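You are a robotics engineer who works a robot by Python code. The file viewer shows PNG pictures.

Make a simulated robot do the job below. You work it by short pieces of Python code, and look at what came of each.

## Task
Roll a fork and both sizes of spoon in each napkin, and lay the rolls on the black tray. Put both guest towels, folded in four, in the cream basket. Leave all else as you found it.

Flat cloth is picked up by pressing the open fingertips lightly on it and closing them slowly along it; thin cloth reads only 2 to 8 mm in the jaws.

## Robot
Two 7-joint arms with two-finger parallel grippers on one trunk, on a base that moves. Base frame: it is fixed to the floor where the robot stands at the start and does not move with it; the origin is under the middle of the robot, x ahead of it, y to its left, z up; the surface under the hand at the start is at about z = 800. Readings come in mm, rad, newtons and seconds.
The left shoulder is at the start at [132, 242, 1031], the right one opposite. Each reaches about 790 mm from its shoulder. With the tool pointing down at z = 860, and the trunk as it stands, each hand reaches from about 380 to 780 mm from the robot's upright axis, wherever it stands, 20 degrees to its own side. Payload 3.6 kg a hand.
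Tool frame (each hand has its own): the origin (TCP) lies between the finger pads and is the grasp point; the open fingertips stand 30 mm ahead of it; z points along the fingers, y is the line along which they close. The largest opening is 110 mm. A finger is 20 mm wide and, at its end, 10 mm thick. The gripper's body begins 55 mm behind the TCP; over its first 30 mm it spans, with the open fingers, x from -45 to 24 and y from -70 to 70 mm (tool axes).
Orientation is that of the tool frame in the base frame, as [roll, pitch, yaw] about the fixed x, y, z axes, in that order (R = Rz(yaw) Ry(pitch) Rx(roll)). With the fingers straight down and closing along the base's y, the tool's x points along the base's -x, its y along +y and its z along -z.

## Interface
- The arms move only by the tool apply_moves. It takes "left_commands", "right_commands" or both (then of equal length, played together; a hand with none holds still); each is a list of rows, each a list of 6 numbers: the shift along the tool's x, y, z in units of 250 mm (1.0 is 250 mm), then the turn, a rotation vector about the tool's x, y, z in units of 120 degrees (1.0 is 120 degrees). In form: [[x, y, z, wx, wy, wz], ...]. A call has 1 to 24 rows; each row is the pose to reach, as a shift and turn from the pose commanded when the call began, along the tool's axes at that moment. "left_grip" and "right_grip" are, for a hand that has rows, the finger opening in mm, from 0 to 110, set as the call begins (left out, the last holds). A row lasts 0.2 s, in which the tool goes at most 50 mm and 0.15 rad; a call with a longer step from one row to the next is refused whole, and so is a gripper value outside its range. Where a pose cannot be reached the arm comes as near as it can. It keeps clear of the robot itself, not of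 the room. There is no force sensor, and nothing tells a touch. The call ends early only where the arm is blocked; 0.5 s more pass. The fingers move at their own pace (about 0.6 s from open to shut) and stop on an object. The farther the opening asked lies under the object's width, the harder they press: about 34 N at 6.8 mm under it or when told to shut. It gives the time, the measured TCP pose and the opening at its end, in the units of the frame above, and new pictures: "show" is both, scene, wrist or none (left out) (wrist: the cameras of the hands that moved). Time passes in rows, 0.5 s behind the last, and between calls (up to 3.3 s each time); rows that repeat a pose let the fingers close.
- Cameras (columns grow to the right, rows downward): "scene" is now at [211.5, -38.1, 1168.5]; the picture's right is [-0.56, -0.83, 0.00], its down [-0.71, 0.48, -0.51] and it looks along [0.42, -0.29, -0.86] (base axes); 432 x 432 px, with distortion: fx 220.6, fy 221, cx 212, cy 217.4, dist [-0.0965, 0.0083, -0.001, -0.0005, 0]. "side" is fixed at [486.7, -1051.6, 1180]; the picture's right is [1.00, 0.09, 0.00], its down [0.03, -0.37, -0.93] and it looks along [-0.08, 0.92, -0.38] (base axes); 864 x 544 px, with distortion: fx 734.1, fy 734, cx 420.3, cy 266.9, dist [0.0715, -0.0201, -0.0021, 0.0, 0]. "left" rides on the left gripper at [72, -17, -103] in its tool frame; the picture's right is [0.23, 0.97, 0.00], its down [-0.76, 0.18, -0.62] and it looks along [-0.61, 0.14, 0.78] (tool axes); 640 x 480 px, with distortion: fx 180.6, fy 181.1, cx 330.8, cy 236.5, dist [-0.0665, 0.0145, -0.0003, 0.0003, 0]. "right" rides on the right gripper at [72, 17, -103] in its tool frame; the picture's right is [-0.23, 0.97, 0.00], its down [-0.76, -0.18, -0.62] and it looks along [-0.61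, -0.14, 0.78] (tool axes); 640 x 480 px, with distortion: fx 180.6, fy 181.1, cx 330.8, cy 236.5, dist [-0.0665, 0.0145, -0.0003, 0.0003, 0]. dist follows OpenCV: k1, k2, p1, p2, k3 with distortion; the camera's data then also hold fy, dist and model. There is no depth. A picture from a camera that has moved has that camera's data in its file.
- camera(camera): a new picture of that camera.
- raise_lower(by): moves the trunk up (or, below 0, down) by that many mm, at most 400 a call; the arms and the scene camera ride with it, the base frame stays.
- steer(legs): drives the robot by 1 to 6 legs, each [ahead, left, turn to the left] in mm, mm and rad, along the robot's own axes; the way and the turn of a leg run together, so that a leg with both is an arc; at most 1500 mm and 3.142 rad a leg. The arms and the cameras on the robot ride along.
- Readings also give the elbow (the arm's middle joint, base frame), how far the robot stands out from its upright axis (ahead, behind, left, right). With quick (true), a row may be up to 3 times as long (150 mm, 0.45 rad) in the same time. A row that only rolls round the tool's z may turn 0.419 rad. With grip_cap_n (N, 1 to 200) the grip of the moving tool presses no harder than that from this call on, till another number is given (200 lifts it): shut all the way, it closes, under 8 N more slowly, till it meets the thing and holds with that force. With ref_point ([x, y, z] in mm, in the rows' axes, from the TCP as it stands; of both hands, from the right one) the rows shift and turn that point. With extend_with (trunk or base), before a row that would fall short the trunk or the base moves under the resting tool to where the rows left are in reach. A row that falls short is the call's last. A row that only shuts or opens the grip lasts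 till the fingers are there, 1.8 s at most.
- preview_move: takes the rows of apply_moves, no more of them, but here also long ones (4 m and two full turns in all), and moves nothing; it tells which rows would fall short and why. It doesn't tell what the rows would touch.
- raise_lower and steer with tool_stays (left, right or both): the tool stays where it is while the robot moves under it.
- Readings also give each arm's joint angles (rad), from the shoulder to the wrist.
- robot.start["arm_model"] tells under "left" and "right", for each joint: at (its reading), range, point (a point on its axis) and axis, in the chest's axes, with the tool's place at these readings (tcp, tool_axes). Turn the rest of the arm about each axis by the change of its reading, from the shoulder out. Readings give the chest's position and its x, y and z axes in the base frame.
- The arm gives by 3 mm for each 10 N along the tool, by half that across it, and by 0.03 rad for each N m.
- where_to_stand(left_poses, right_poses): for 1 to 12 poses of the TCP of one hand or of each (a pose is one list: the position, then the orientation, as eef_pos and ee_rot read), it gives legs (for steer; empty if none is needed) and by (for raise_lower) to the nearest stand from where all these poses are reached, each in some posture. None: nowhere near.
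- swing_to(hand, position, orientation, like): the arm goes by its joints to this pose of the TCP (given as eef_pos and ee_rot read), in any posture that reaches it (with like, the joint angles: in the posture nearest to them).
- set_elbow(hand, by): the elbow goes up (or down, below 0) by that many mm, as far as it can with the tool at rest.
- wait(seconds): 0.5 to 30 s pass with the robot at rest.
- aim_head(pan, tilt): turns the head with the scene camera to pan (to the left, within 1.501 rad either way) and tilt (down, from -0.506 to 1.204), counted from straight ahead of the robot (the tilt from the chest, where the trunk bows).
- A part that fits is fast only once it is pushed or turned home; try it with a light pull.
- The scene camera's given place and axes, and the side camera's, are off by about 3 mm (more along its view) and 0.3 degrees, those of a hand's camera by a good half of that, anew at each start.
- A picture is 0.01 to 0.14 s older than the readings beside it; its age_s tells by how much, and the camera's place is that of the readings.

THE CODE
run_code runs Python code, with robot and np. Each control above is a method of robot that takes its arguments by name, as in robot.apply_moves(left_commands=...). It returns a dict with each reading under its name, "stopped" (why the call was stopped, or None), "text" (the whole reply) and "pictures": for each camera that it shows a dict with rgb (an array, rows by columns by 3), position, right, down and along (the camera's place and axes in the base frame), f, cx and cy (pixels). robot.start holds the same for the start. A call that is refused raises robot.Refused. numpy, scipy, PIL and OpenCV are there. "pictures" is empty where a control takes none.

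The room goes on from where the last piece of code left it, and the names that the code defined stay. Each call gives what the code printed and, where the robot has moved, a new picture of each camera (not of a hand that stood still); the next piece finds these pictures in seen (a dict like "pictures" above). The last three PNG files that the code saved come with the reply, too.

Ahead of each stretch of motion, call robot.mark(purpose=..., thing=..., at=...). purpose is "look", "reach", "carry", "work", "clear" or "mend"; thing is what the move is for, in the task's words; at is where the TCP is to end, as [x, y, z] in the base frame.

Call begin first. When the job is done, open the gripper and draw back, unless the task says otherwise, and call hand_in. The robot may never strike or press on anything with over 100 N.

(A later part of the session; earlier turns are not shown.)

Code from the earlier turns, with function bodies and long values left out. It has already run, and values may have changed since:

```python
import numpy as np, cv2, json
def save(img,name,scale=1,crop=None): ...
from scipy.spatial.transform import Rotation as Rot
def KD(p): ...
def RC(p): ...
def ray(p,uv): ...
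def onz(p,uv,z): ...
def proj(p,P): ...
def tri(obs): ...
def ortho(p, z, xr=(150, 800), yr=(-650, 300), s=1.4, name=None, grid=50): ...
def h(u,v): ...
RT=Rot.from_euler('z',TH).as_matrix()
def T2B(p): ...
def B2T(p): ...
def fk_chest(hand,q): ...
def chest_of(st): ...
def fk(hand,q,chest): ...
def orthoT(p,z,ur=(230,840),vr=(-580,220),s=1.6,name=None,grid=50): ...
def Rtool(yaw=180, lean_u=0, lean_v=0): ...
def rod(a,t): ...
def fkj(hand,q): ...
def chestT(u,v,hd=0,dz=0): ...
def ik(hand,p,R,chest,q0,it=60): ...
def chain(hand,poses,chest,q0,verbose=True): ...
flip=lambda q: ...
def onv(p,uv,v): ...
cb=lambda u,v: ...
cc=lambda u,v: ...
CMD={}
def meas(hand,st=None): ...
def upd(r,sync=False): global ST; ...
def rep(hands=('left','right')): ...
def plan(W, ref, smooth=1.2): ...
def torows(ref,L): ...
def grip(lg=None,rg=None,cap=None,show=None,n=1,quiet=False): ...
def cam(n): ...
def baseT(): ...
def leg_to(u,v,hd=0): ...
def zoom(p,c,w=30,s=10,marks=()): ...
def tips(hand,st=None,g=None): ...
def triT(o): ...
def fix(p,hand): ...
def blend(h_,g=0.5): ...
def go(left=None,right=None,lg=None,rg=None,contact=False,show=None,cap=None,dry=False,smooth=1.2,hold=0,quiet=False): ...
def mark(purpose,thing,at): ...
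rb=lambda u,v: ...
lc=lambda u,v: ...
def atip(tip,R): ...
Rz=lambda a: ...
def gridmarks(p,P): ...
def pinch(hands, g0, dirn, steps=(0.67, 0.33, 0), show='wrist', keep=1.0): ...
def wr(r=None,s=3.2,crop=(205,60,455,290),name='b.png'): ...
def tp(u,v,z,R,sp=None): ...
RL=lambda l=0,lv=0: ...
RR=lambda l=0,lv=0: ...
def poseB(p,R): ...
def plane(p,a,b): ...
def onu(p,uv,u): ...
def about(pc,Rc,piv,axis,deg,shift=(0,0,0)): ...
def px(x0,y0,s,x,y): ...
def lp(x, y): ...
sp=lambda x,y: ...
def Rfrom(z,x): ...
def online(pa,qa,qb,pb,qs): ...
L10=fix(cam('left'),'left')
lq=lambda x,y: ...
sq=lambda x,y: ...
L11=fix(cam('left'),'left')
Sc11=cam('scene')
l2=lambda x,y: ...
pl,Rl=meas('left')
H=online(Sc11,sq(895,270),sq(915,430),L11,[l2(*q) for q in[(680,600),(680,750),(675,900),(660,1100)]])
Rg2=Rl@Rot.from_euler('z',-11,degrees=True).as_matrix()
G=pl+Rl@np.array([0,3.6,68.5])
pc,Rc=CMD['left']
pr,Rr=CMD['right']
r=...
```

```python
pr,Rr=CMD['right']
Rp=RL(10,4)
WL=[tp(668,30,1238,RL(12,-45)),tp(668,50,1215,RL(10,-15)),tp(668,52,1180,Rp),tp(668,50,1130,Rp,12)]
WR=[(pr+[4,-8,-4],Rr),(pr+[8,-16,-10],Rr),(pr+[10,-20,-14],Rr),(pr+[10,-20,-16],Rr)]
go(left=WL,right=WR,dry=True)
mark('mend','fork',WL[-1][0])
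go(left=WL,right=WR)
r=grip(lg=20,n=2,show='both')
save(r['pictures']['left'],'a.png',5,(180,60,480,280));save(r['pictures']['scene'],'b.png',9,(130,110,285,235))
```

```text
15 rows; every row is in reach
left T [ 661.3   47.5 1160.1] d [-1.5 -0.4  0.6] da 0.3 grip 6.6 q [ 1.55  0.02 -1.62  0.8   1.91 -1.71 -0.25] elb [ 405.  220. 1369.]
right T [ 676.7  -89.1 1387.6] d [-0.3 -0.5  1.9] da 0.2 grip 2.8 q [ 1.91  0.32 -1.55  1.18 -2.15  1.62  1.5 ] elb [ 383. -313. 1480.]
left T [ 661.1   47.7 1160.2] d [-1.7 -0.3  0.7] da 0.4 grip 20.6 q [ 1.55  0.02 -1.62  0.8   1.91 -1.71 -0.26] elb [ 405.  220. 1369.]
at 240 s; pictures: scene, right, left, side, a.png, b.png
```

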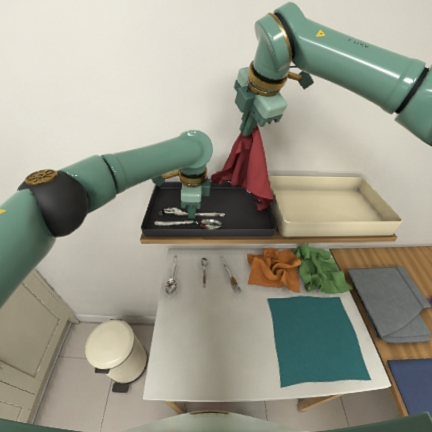

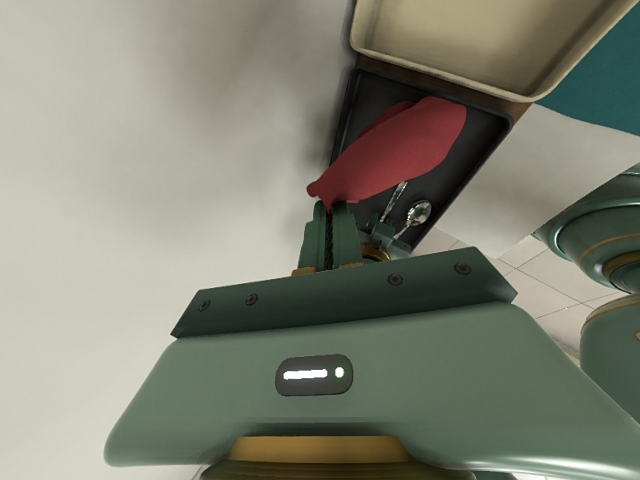

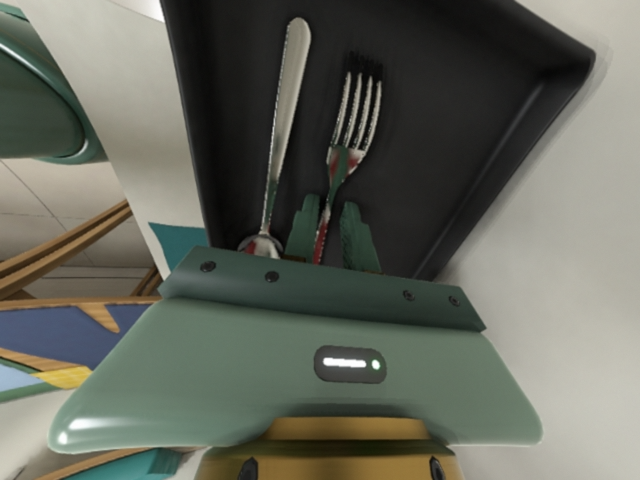

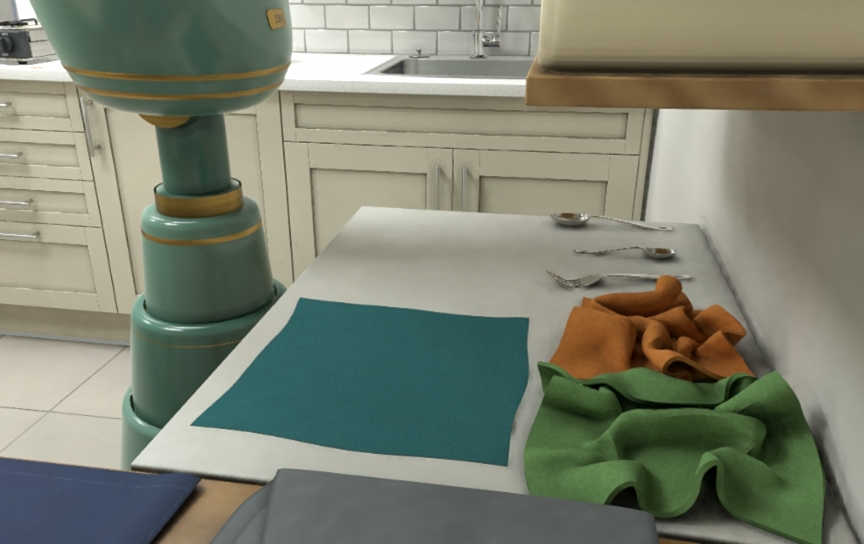

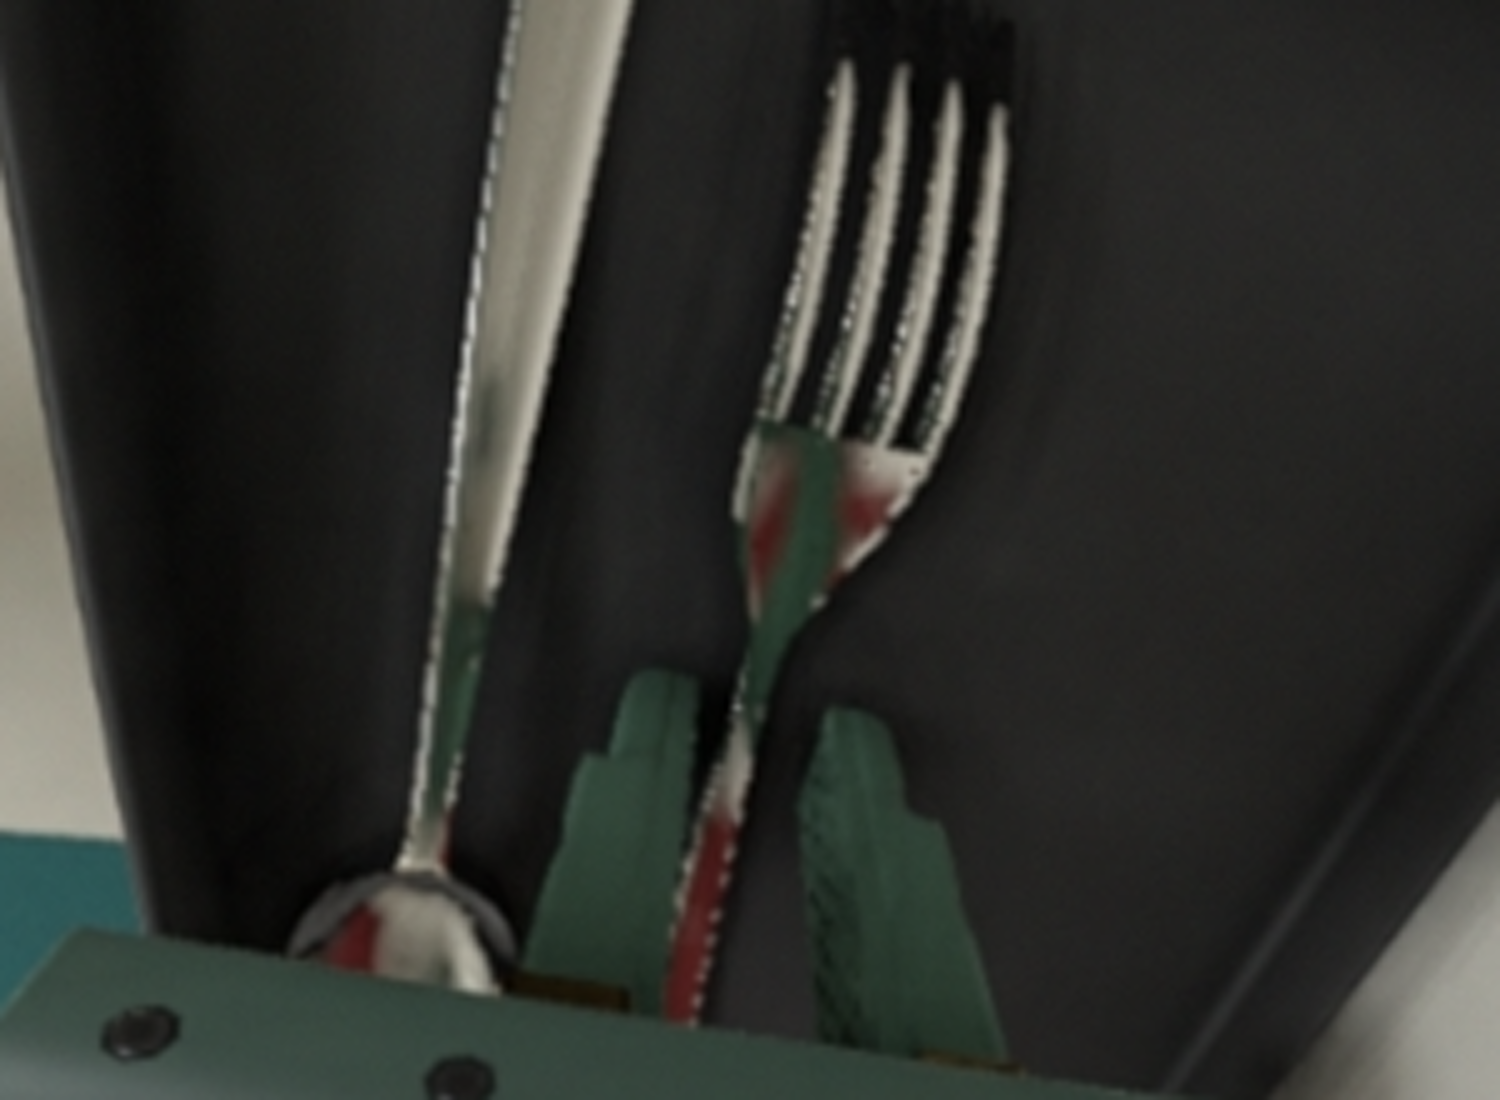

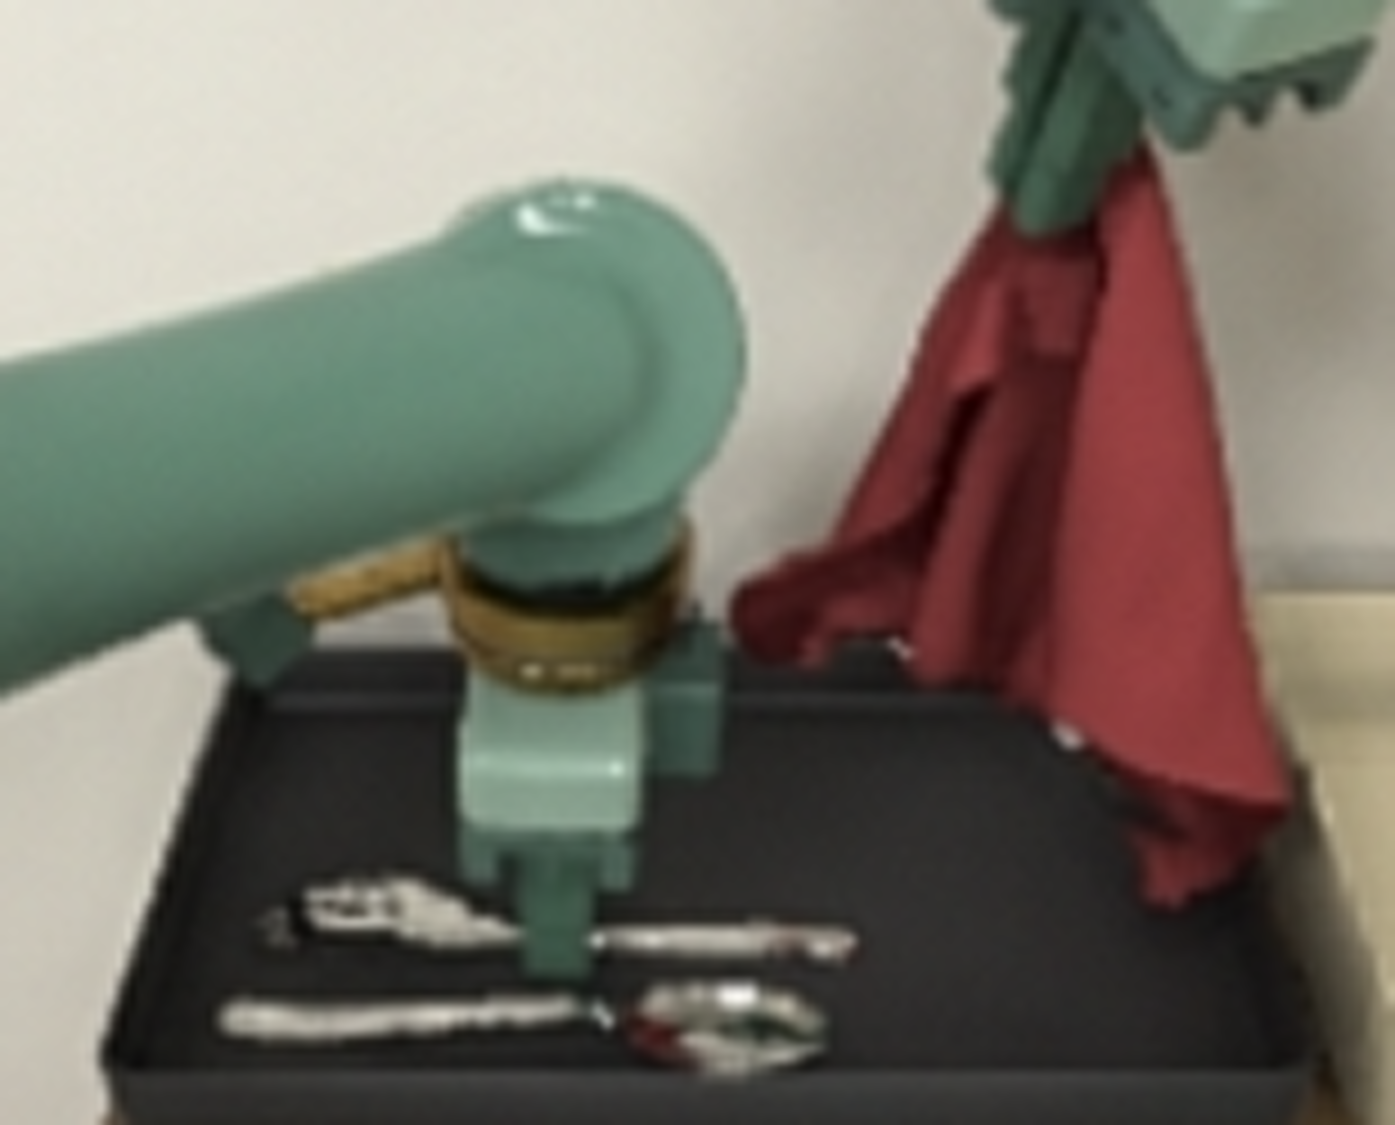

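```python
pr,Rr=CMD['right']
Rg=Rfrom((0.62,-0.68,-0.38),(-0.2,0.3,-0.9))
WL=[tp(666,52,1175,RL(10,0)),tp(640,30,1225,Rtool(100,25,-30)),(atip((640,-35,1228),Rg),Rg)]
WR=[(pr+[0,0,4],Rr),(pr+[0,10,25],Rr),(pr+[0,35,45],Rr)]
go(left=WL,right=WR,dry=True)
mark('mend','small spoon',atip((685,-85,1215),Rg))
r=go(left=WL,right=WR,lg=24,show='both')
La=np.mean([cam('left')['rgb'].astype(float) for i in range(3)],0).astype(np.uint8)
L12=fix(cam('left'),'left');Sc12=cam('scene')
save((255*(La/255.)**0.7).astype(np.uint8),'a.png',5,(220,60,520,280));save(Sc12,'b.png',9,(130,100,285,235))
```

```text
12 rows; every row is in reach
left T [ 622.5  -14.6 1240.1] d [ 1.1 -0.   0.6] da 0.2 grip 24.3 q [ 1.18  0.49 -1.24  1.72  0.92 -0.74  0.66] elb [ 363.  367. 1276.]
right T [ 677.5  -52.2 1431.3] d [0.5 1.5 0.6] da 0.2 grip 2.8 q [ 1.99  0.18 -1.55  1.   -2.12  1.69  1.42] elb [ 384. -266. 1504.]
at 244 s; pictures: scene, right, left, side, a.png, b.png
```

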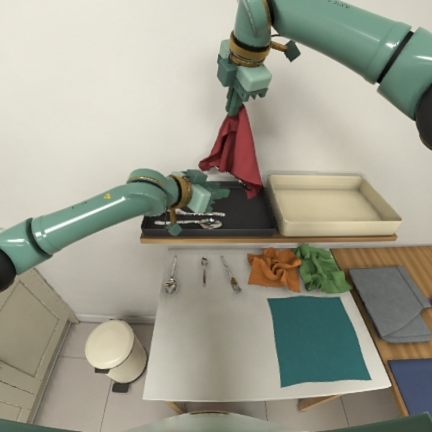

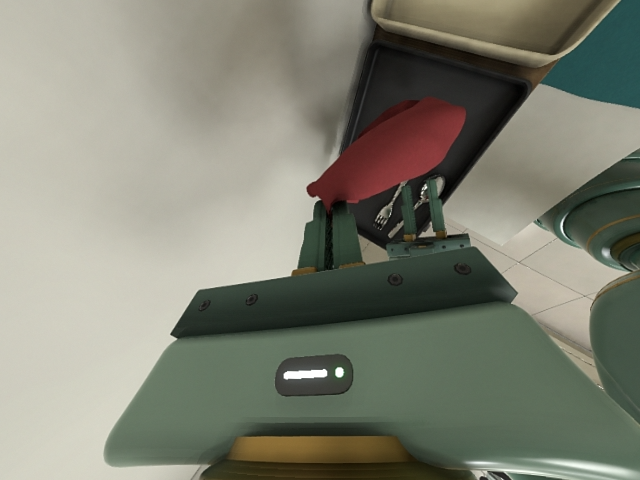

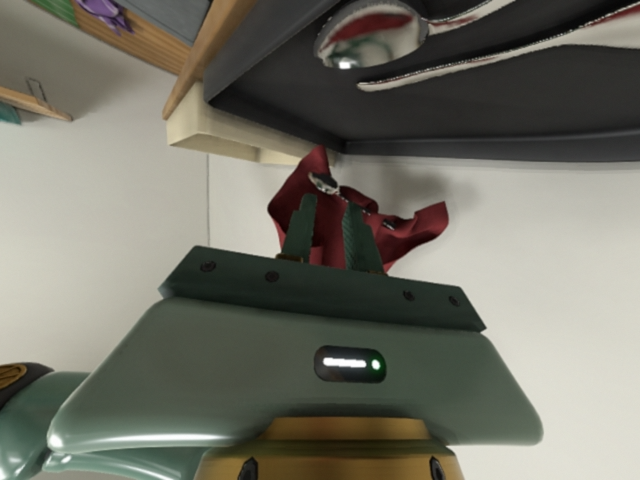

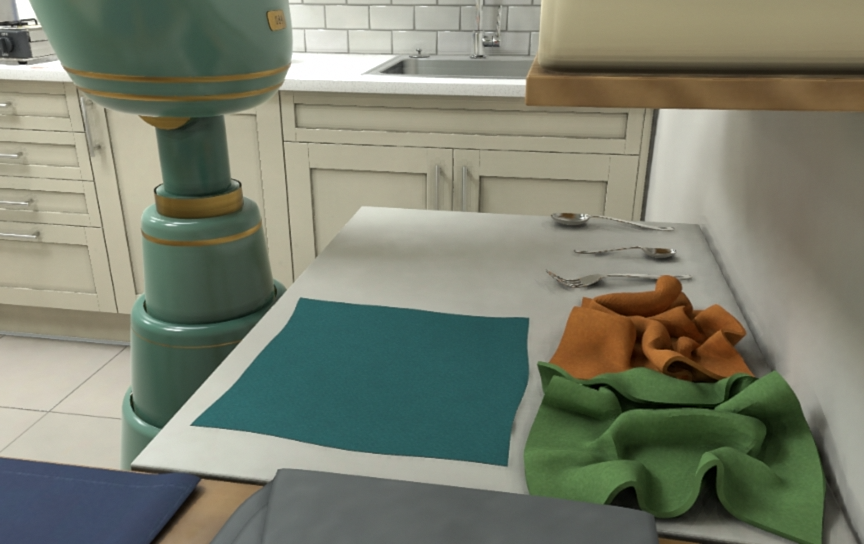

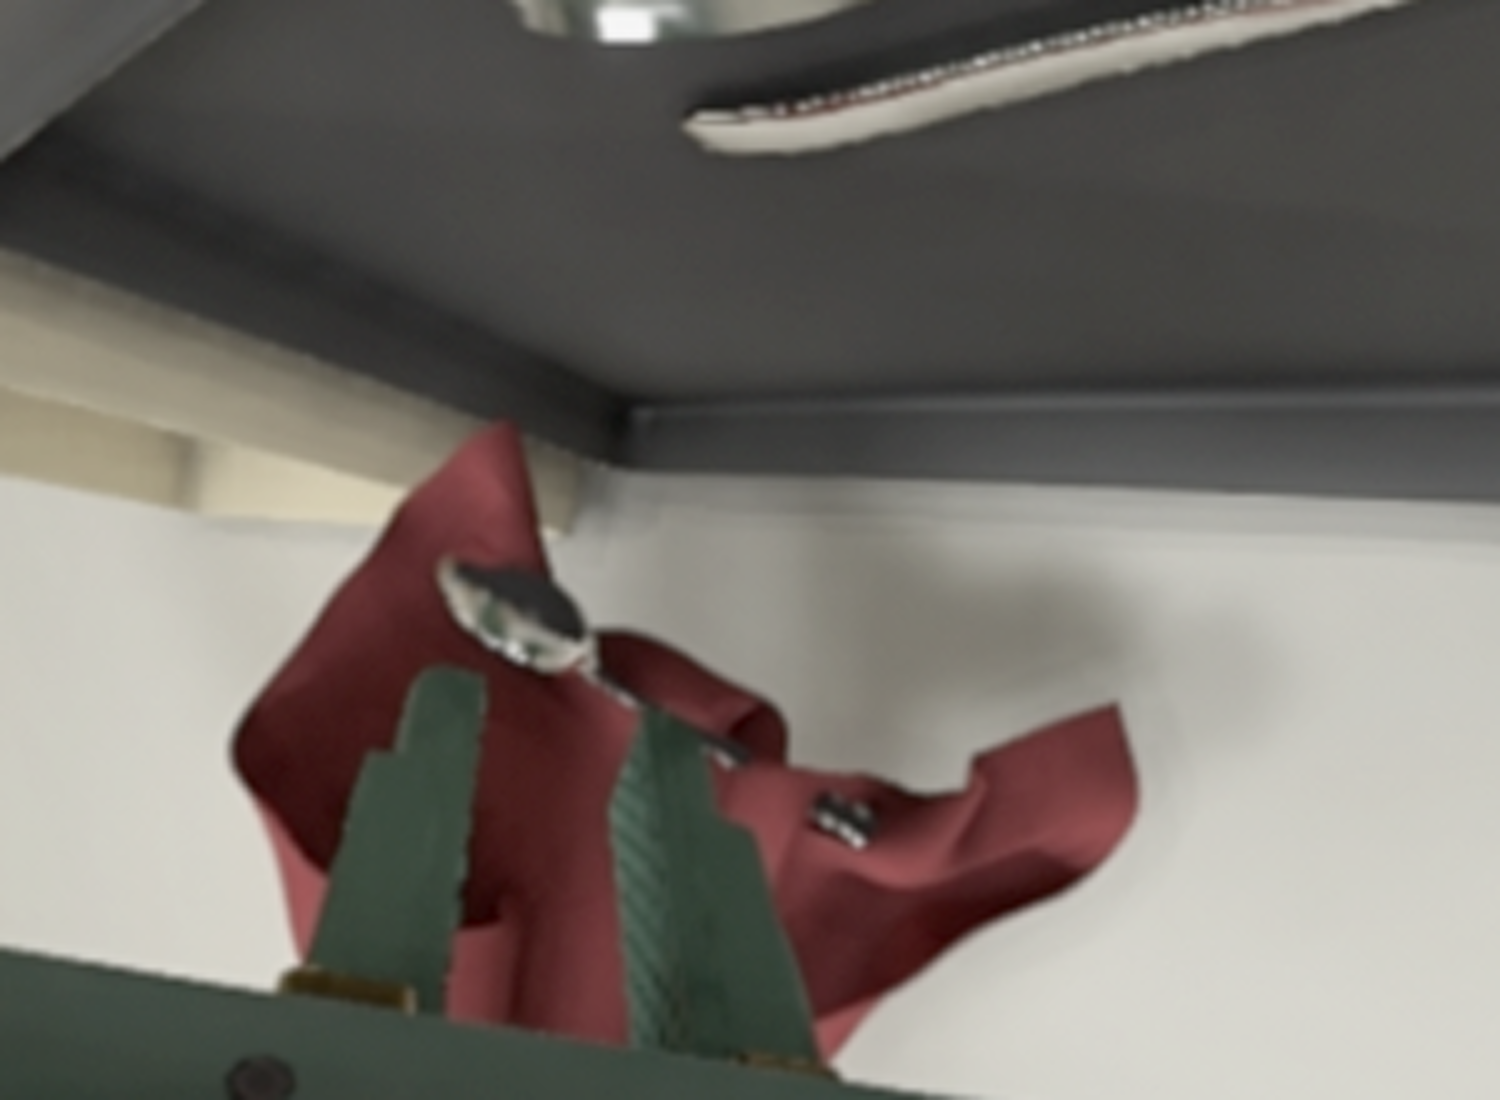

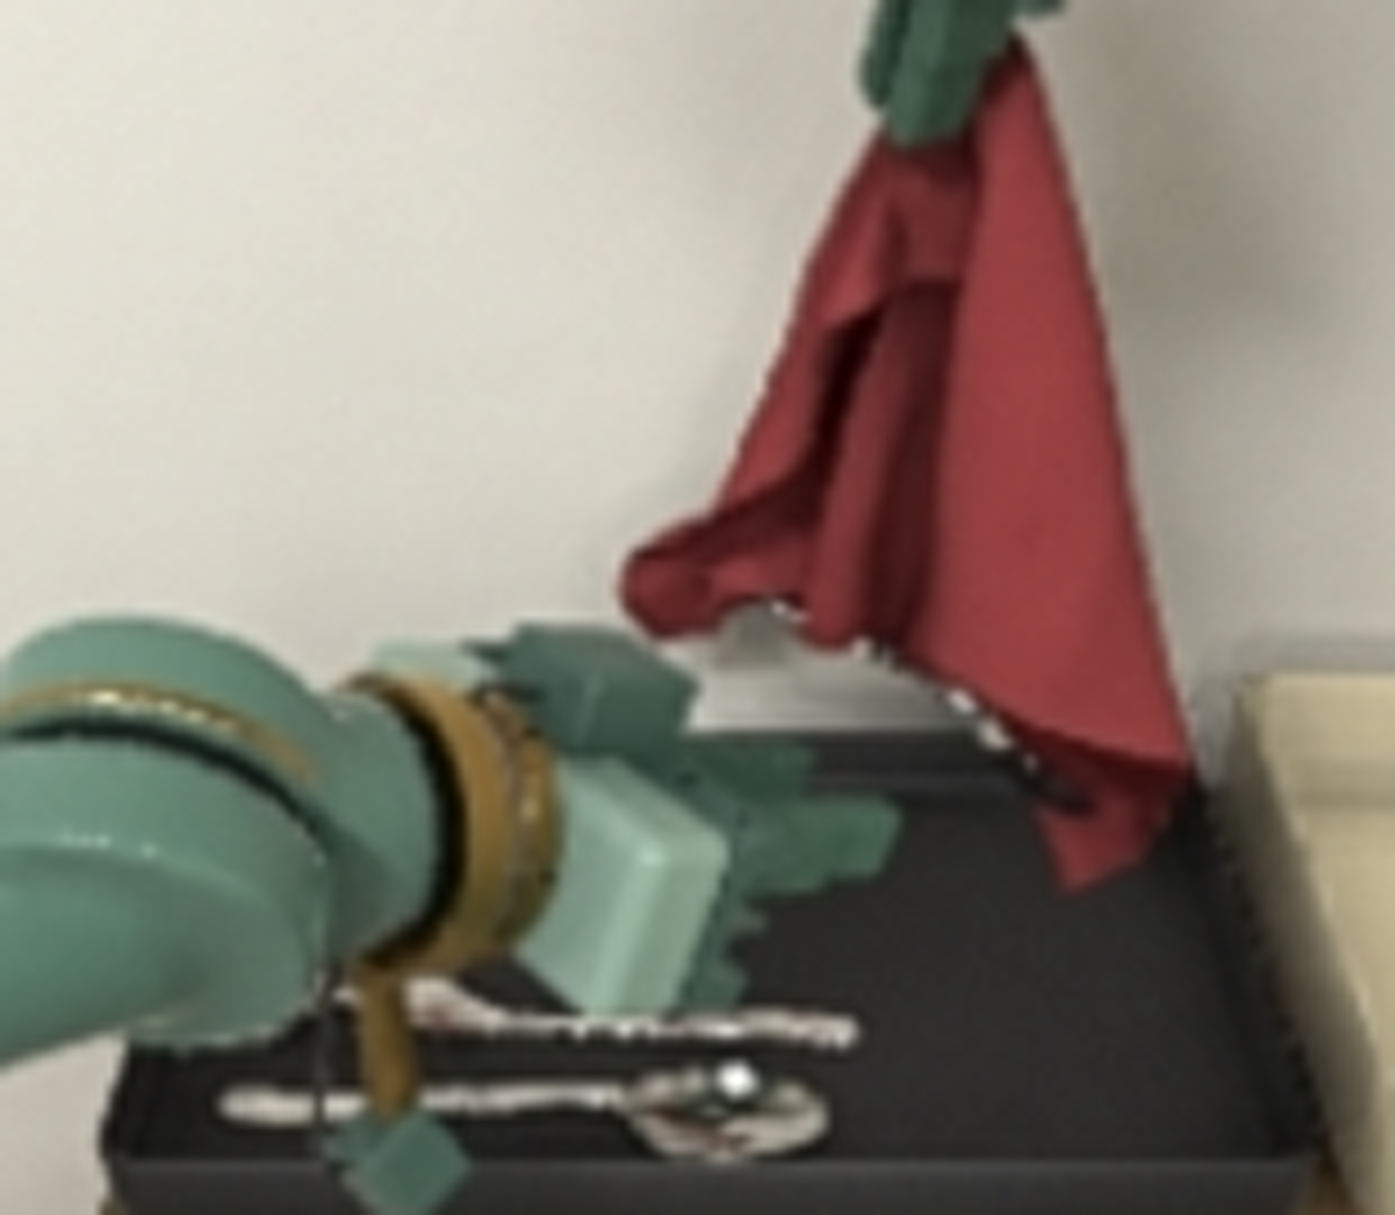

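```python
l3=lambda x,y:px(220,60,5,x,y);s3=lambda x,y:px(130,100,9,x,y)
for nm,a,b in[('tip',(440,565),(1085,808)),('neck',(592,660),(965,700)),('h',(735,752),(870,650)),('end',(855,835),(785,610)),('D',(512,420),(1070,893)),('A',(1117,703),(660,640)),('C',(233,748),(1192,765))]:
    print(nm,triT([(L12,l3(*a)),(Sc12,s3(*b))]))
Sa=np.mean([cam('scene')['rgb'].astype(float) for i in range(6)],0)
save((255*(Sa/255.)**0.6).astype(np.uint8),'a.png',18,(195,150,270,205))
```

```text
tip (array([ 673.5, -105.9, 1205.2]), [3.7, 3.7])
neck (array([ 700.1,  -72.8, 1223.6]), [7.5, 7.5])
h (array([ 716.9,  -42. , 1235.8]), [3.5, 3.5])
end (array([ 725.6,  -13.9, 1247. ]), [1.1, 1.1])
D (array([ 686.8, -105.8, 1166.7]), [0.6, 0.6])
A (array([ 771.3,   24.5, 1209.1]), [4.5, 4.5])
C (array([ 631.5, -123.7, 1251.1]), [0.8, 0.8])
at 244 s; pictures: a.png
```

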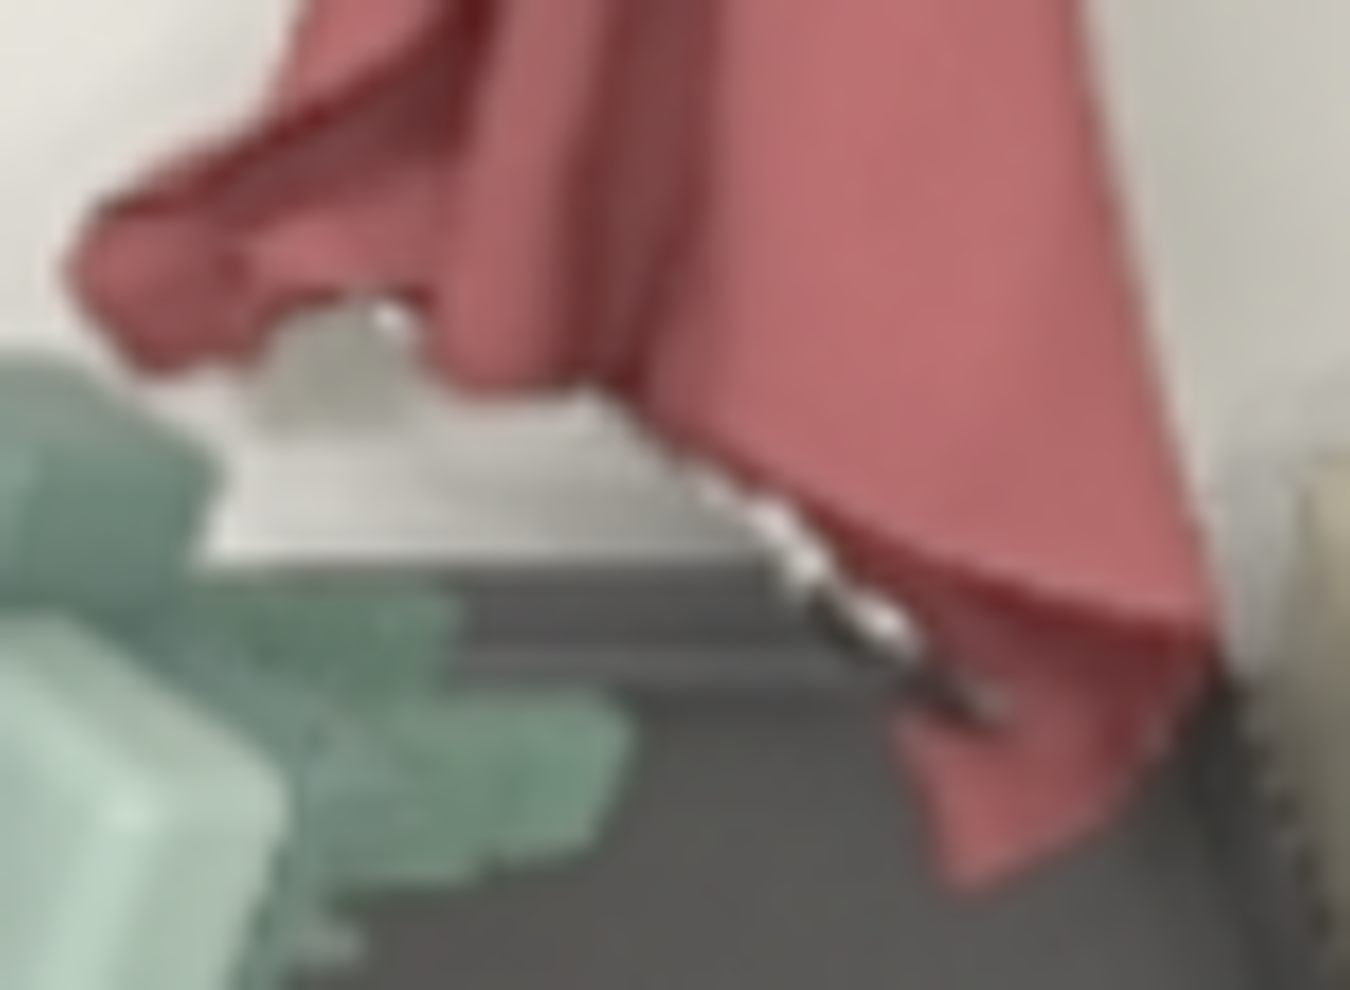

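```python
Rg=Rfrom((0.86,-0.35,-0.36),(0.44,0.82,0.30));G=np.array([686,-90,1213.])
W=[(atip(G-Rg[:,2]*40,Rg),Rg)]
pc,Rc=CMD['left']
from scipy.spatial.transform import Slerp
Rm=Slerp([0,1],Rot.from_matrix([Rc,Rg]))(0.55).as_matrix()
W=[(atip((636,-50,1236),Rm),Rm)]+W
go(left=W,dry=True)
r=go(left=W,lg=26,show='both')
La=np.mean([cam('left')['rgb'].astype(float) for i in range(3)],0).astype(np.uint8)
L13=fix(cam('left'),'left');Sc13=cam('scene')
save((255*(La/255.)**0.7).astype(np.uint8),'a.png',5,(200,40,480,280));save(Sc13,'b.png',9,(130,100,285,235))
```

```text
14 rows; every row is in reach
left T [ 627.4  -65.4 1237.7] d [ 1.8 -0.  -0.6] da 0.4 grip 26.5 q [ 1.53  0.21 -1.74  1.66  0.58 -1.24  0.  ] elb [ 403.  280. 1357.]
at 247 s; pictures: scene, left, side, a.png, b.png
```

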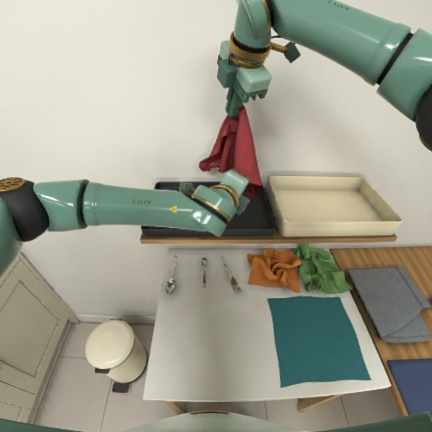

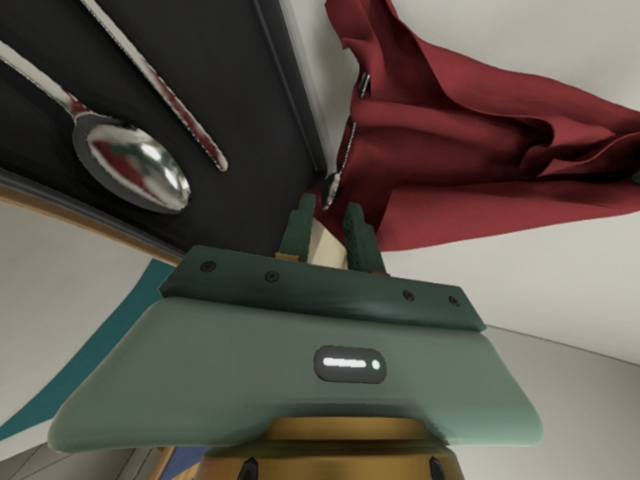

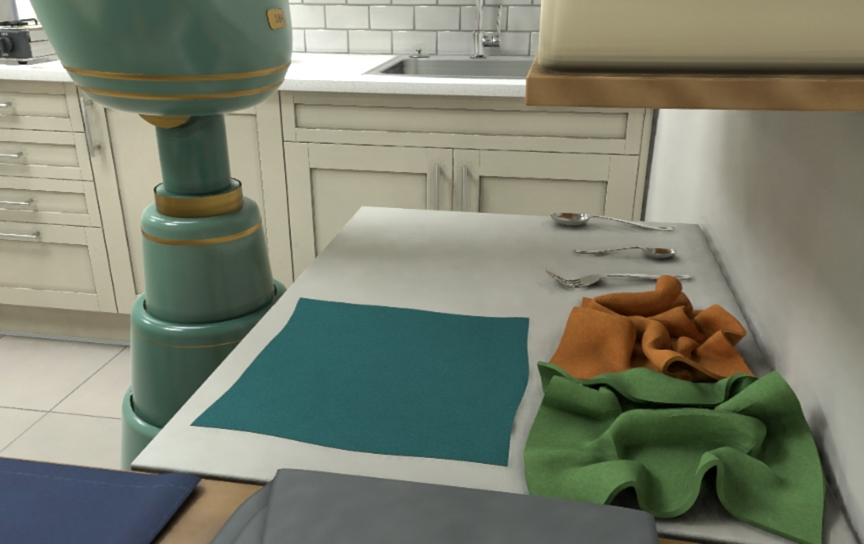

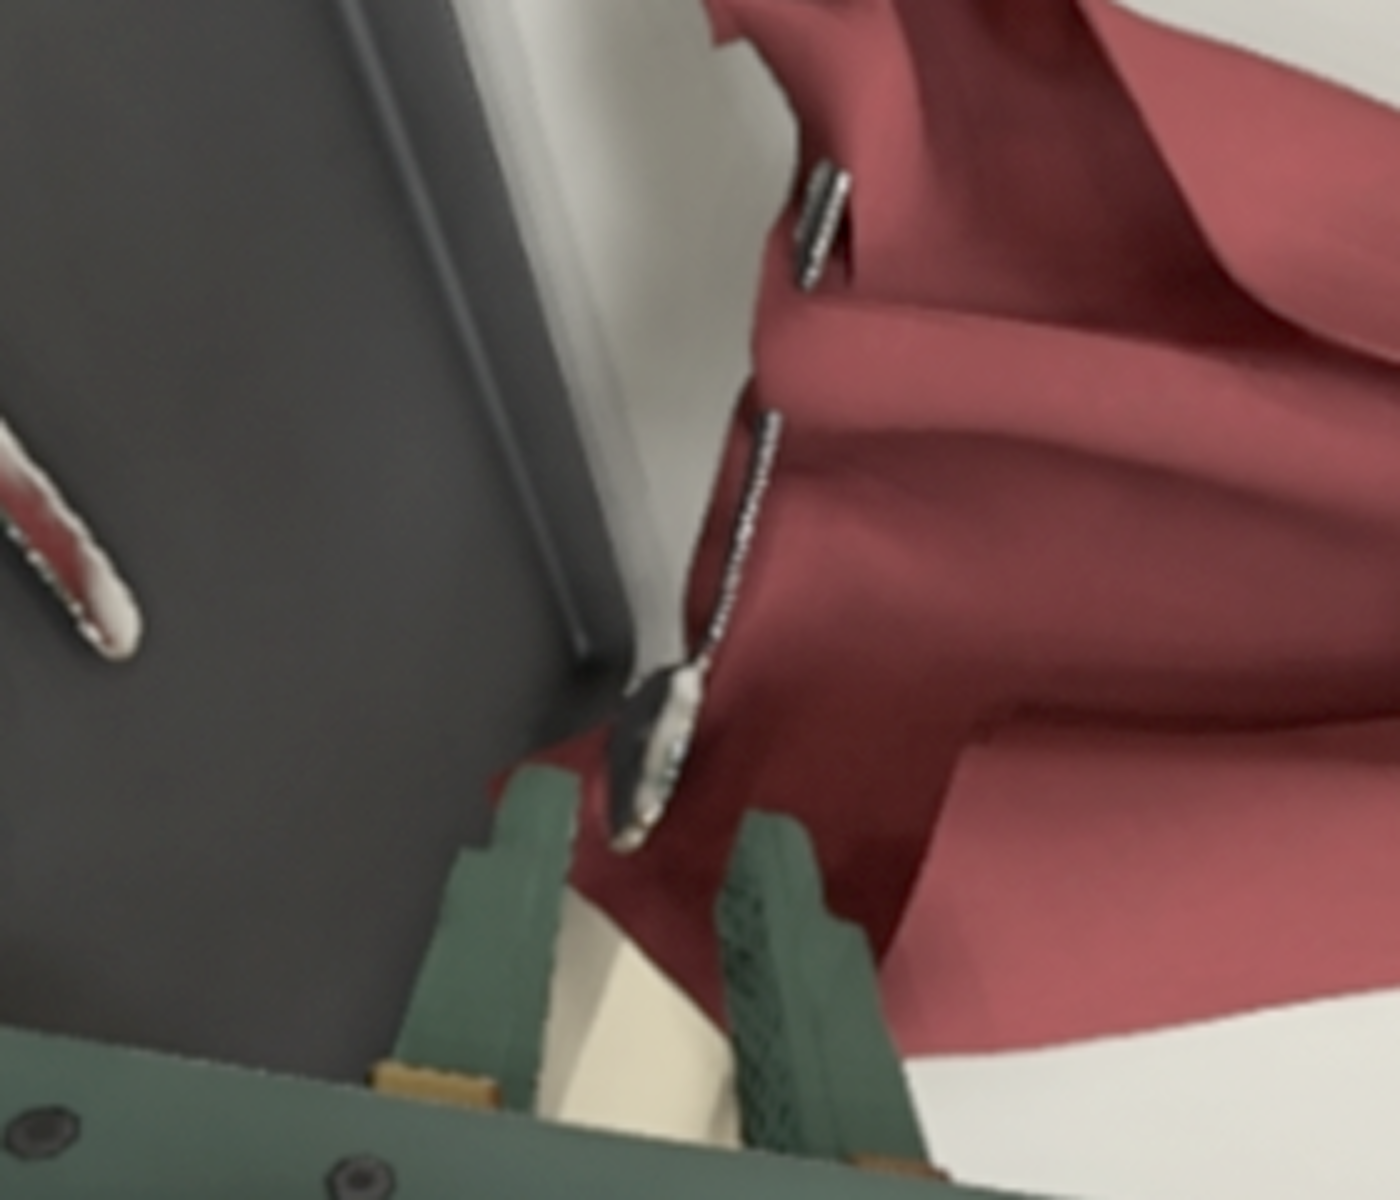

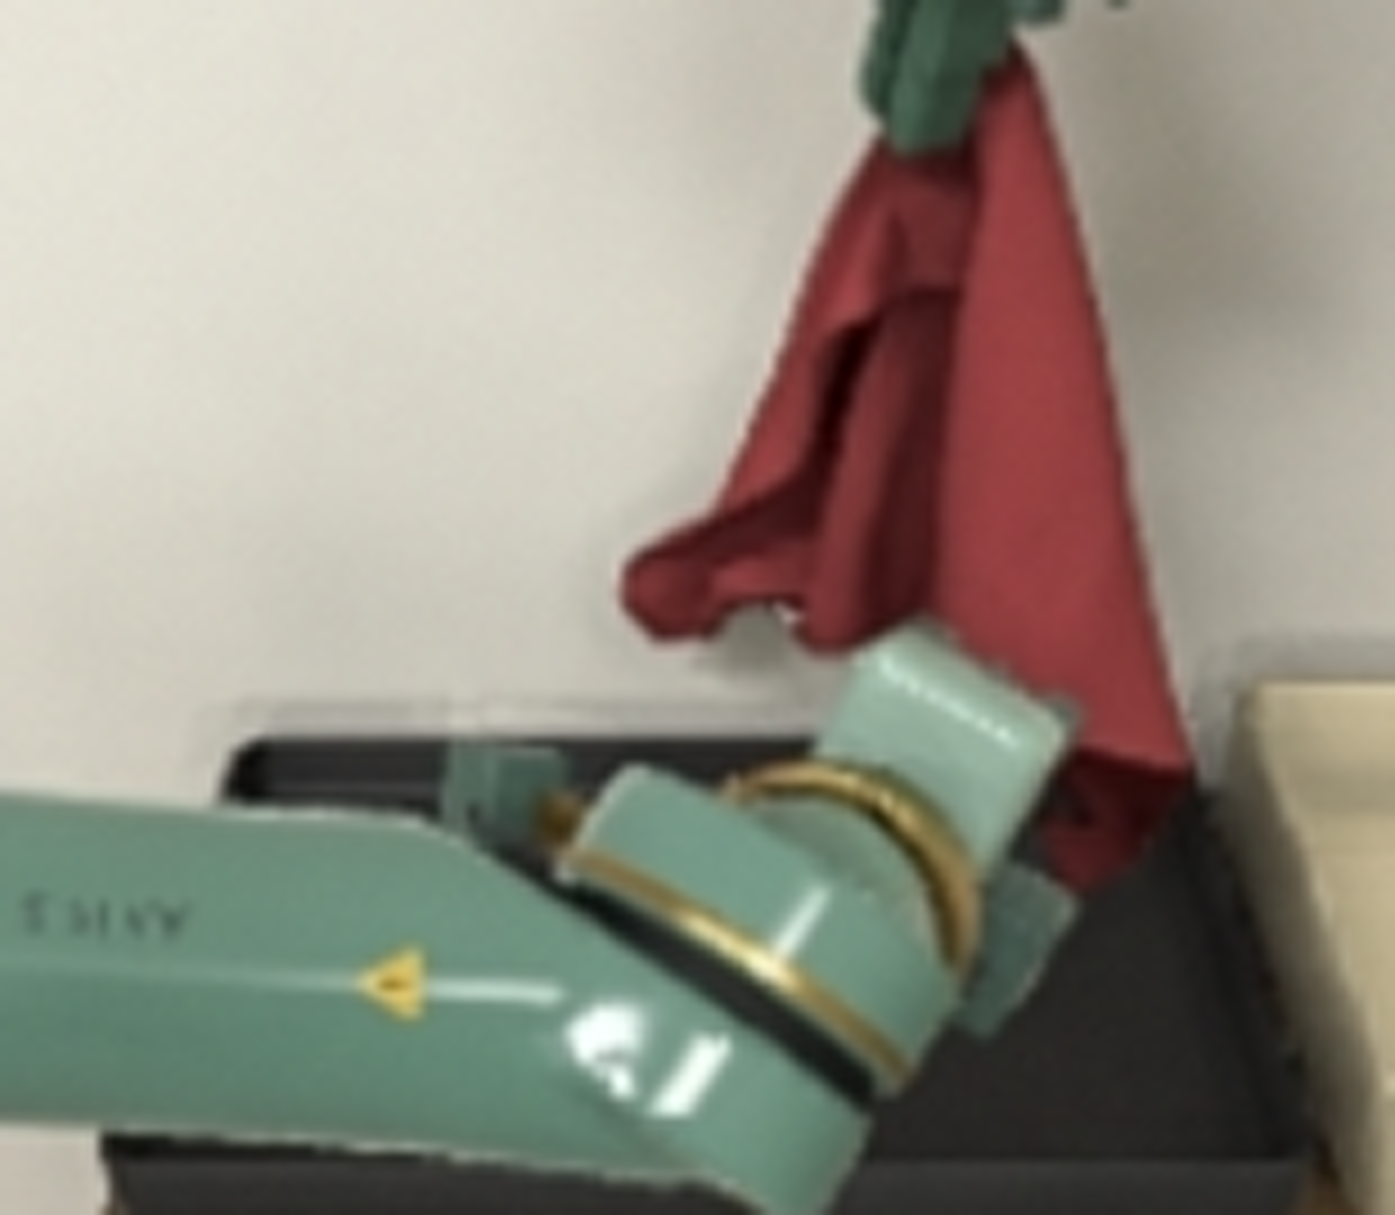

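```python
l4=lambda x,y:px(200,40,5,x,y)
pl,Rl=meas('left')
for nm,a,b in[('tip',(440,565),(622,852)),('neck',(592,660),(700,668)),('h',(740,755),(770,415)),('h2',(822,808),(808,285)),('end',(865,835),(835,170)),('D',(512,420),(490,785))]:
    X,e=triT([(L12,l3(*a)),(L13,l4(*b))]);print(nm,X,e,(Rl.T@(X-pl)).round(1))
X=B2T(onz(L13,l4(660,750),1213));print(X,(Rl.T@(X-pl)).round(1))
for uv in[l4(622,852),l4(660,750),l4(700,668)]:
    d=Rl.T@RT.T@ray(L13,uv)[0];o=Rl.T@(B2T(L13['position'])-pl);print([(o+d*(z-o[2])/d[2]).round(1) for z in(60,70,80)])
```

```text
tip [ 680.  -118.6 1201.9] [0.3, 0.3] [-31.    1.6  76.9]
neck [ 707.4  -87.7 1218.9] [0.9, 0.9] [12.5  8.8 83.8]
h [ 723.7  -46.9 1235.1] [0.9, 0.9] [58.9  8.8 78. ]
h2 [ 728.7  -27.2 1242.9] [1.1, 1.1] [80.1  8.3 72.7]
end [ 732.6  -15.3 1247. ] [0.2, 0.2] [93.   7.6 70.4]
D [ 691.  -112.  1164.8] [0.6, 0.6] [-31.7 -31.8  97.6]
[ 691.11185346  -96.70750141 1213.        ] [-4.3  4.2 74.9]
[array([-21.6,   0.1,  60. ]), array([-27.4,   1.1,  70. ]), array([-33.2,   2. ,  80. ])]
[array([ 2.2,  2.6, 60. ]), array([-2.2,  3.7, 70. ]), array([-6.5,  4.7, 80. ])]
[array([19.4,  6. , 60. ]), array([16.1,  7.3, 70. ]), array([12.8,  8.6, 80. ])]
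at 247 s; pictures: none, as the robot has not moved
```

```python
go(left=[(pl+Rl@np.array([-6,3,55.]),Rl,14)])
r=grip(lg=0,cap=15,n=2,show='wrist')
save(r['pictures']['left'],'a.png',5,(200,40,480,280))
```

```text
left T [ 672.1  -91.  1218. ] d [-0.8 -0.3 -0.6] da 0.3 grip 26.5 q [ 1.49  0.08 -1.75  1.36  0.52 -1.04 -0.07] elb [ 403.  234. 1350.]
left T [ 672.6  -91.  1218.5] d [-0.3 -0.3 -0.1] da 0.2 grip 6.0 q [ 1.5   0.08 -1.75  1.36  0.53 -1.04 -0.08] elb [ 403.  234. 1350.]
at 251 s; pictures: scene, left, side, a.png
```

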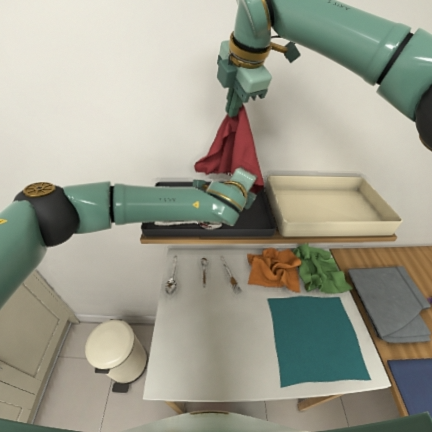

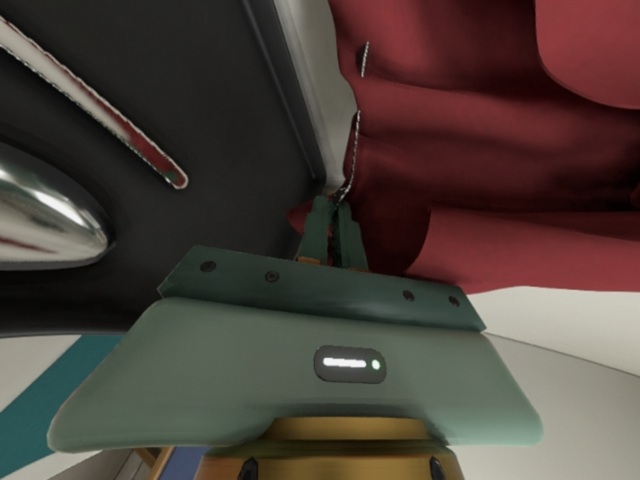

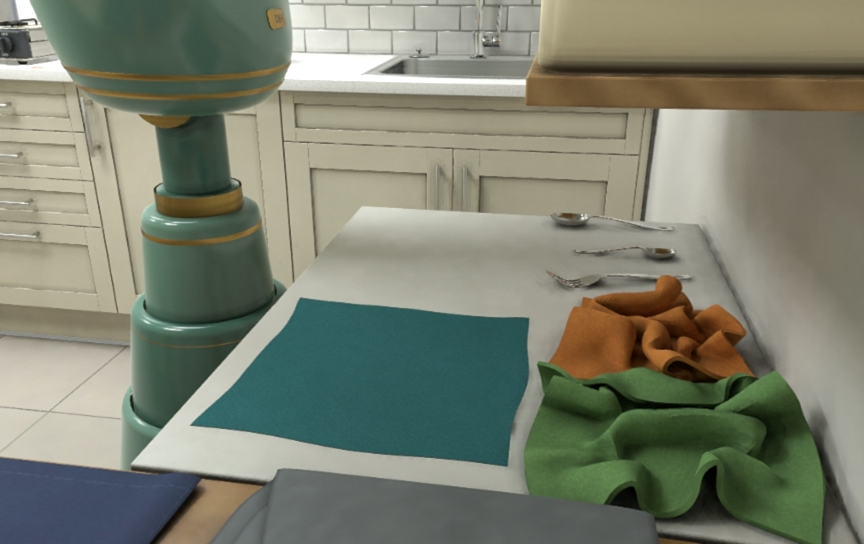

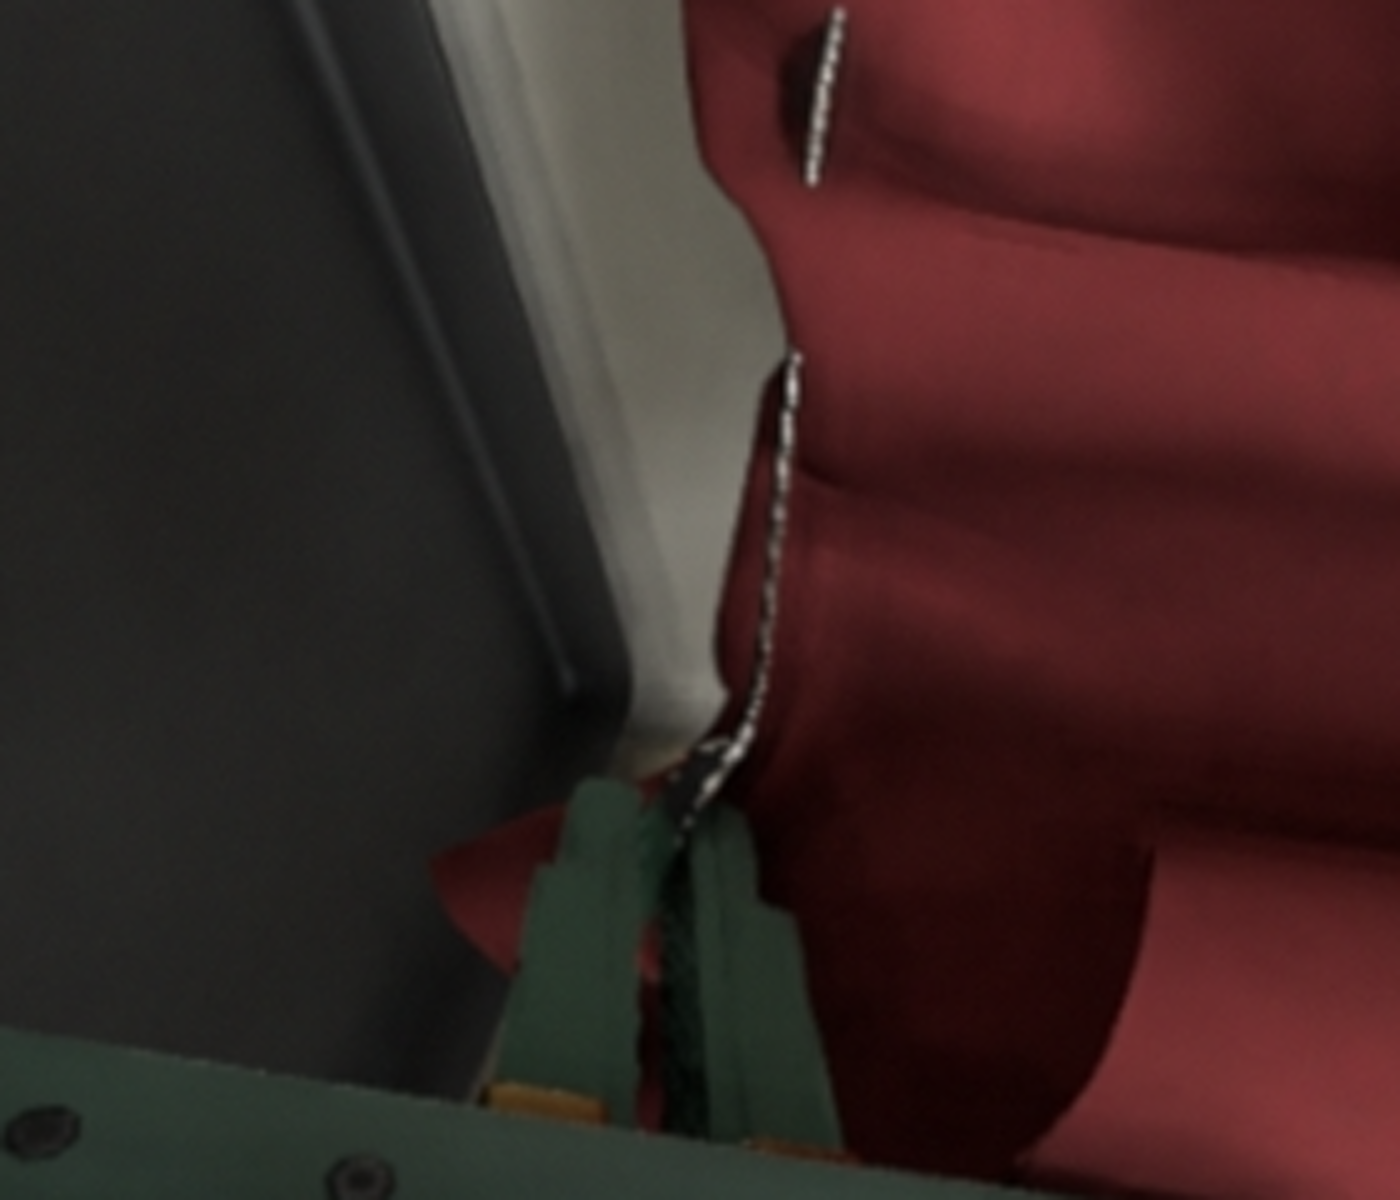

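```python
pc,Rc=CMD['left'];pr,Rr=CMD['right']
r=go(left=[(pc+[-5,-10,0],Rc,10),(pc+[-14,-20,0],Rc,10)],right=[(pr+[5,50,2],Rr,14),(pr+[5,105,10],Rr,14)],contact=True,show='both',hold=1)
save(r['pictures']['left'],'a.png',2.5,(100,0,640,300));save(r['pictures']['scene'],'b.png',7,(110,70,285,235))
```

```text
left T [ 658.6 -109.1 1220.7] d [-0.3  1.6  2.1] da 0.5 grip 6.1 q [ 1.5   0.03 -1.75  1.37  0.54 -1.11 -0.04] elb [ 401.  221. 1348.]
right T [ 682.2   49.8 1439.3] d [ 0.2 -1.6 -1.4] da 0.4 grip 3.0 q [ 2.01 -0.42 -1.55  0.09 -2.06  1.7   1.11] elb [ 342.  -90. 1493.]
at 253 s; pictures: scene, right, left, side, a.png, b.png
```

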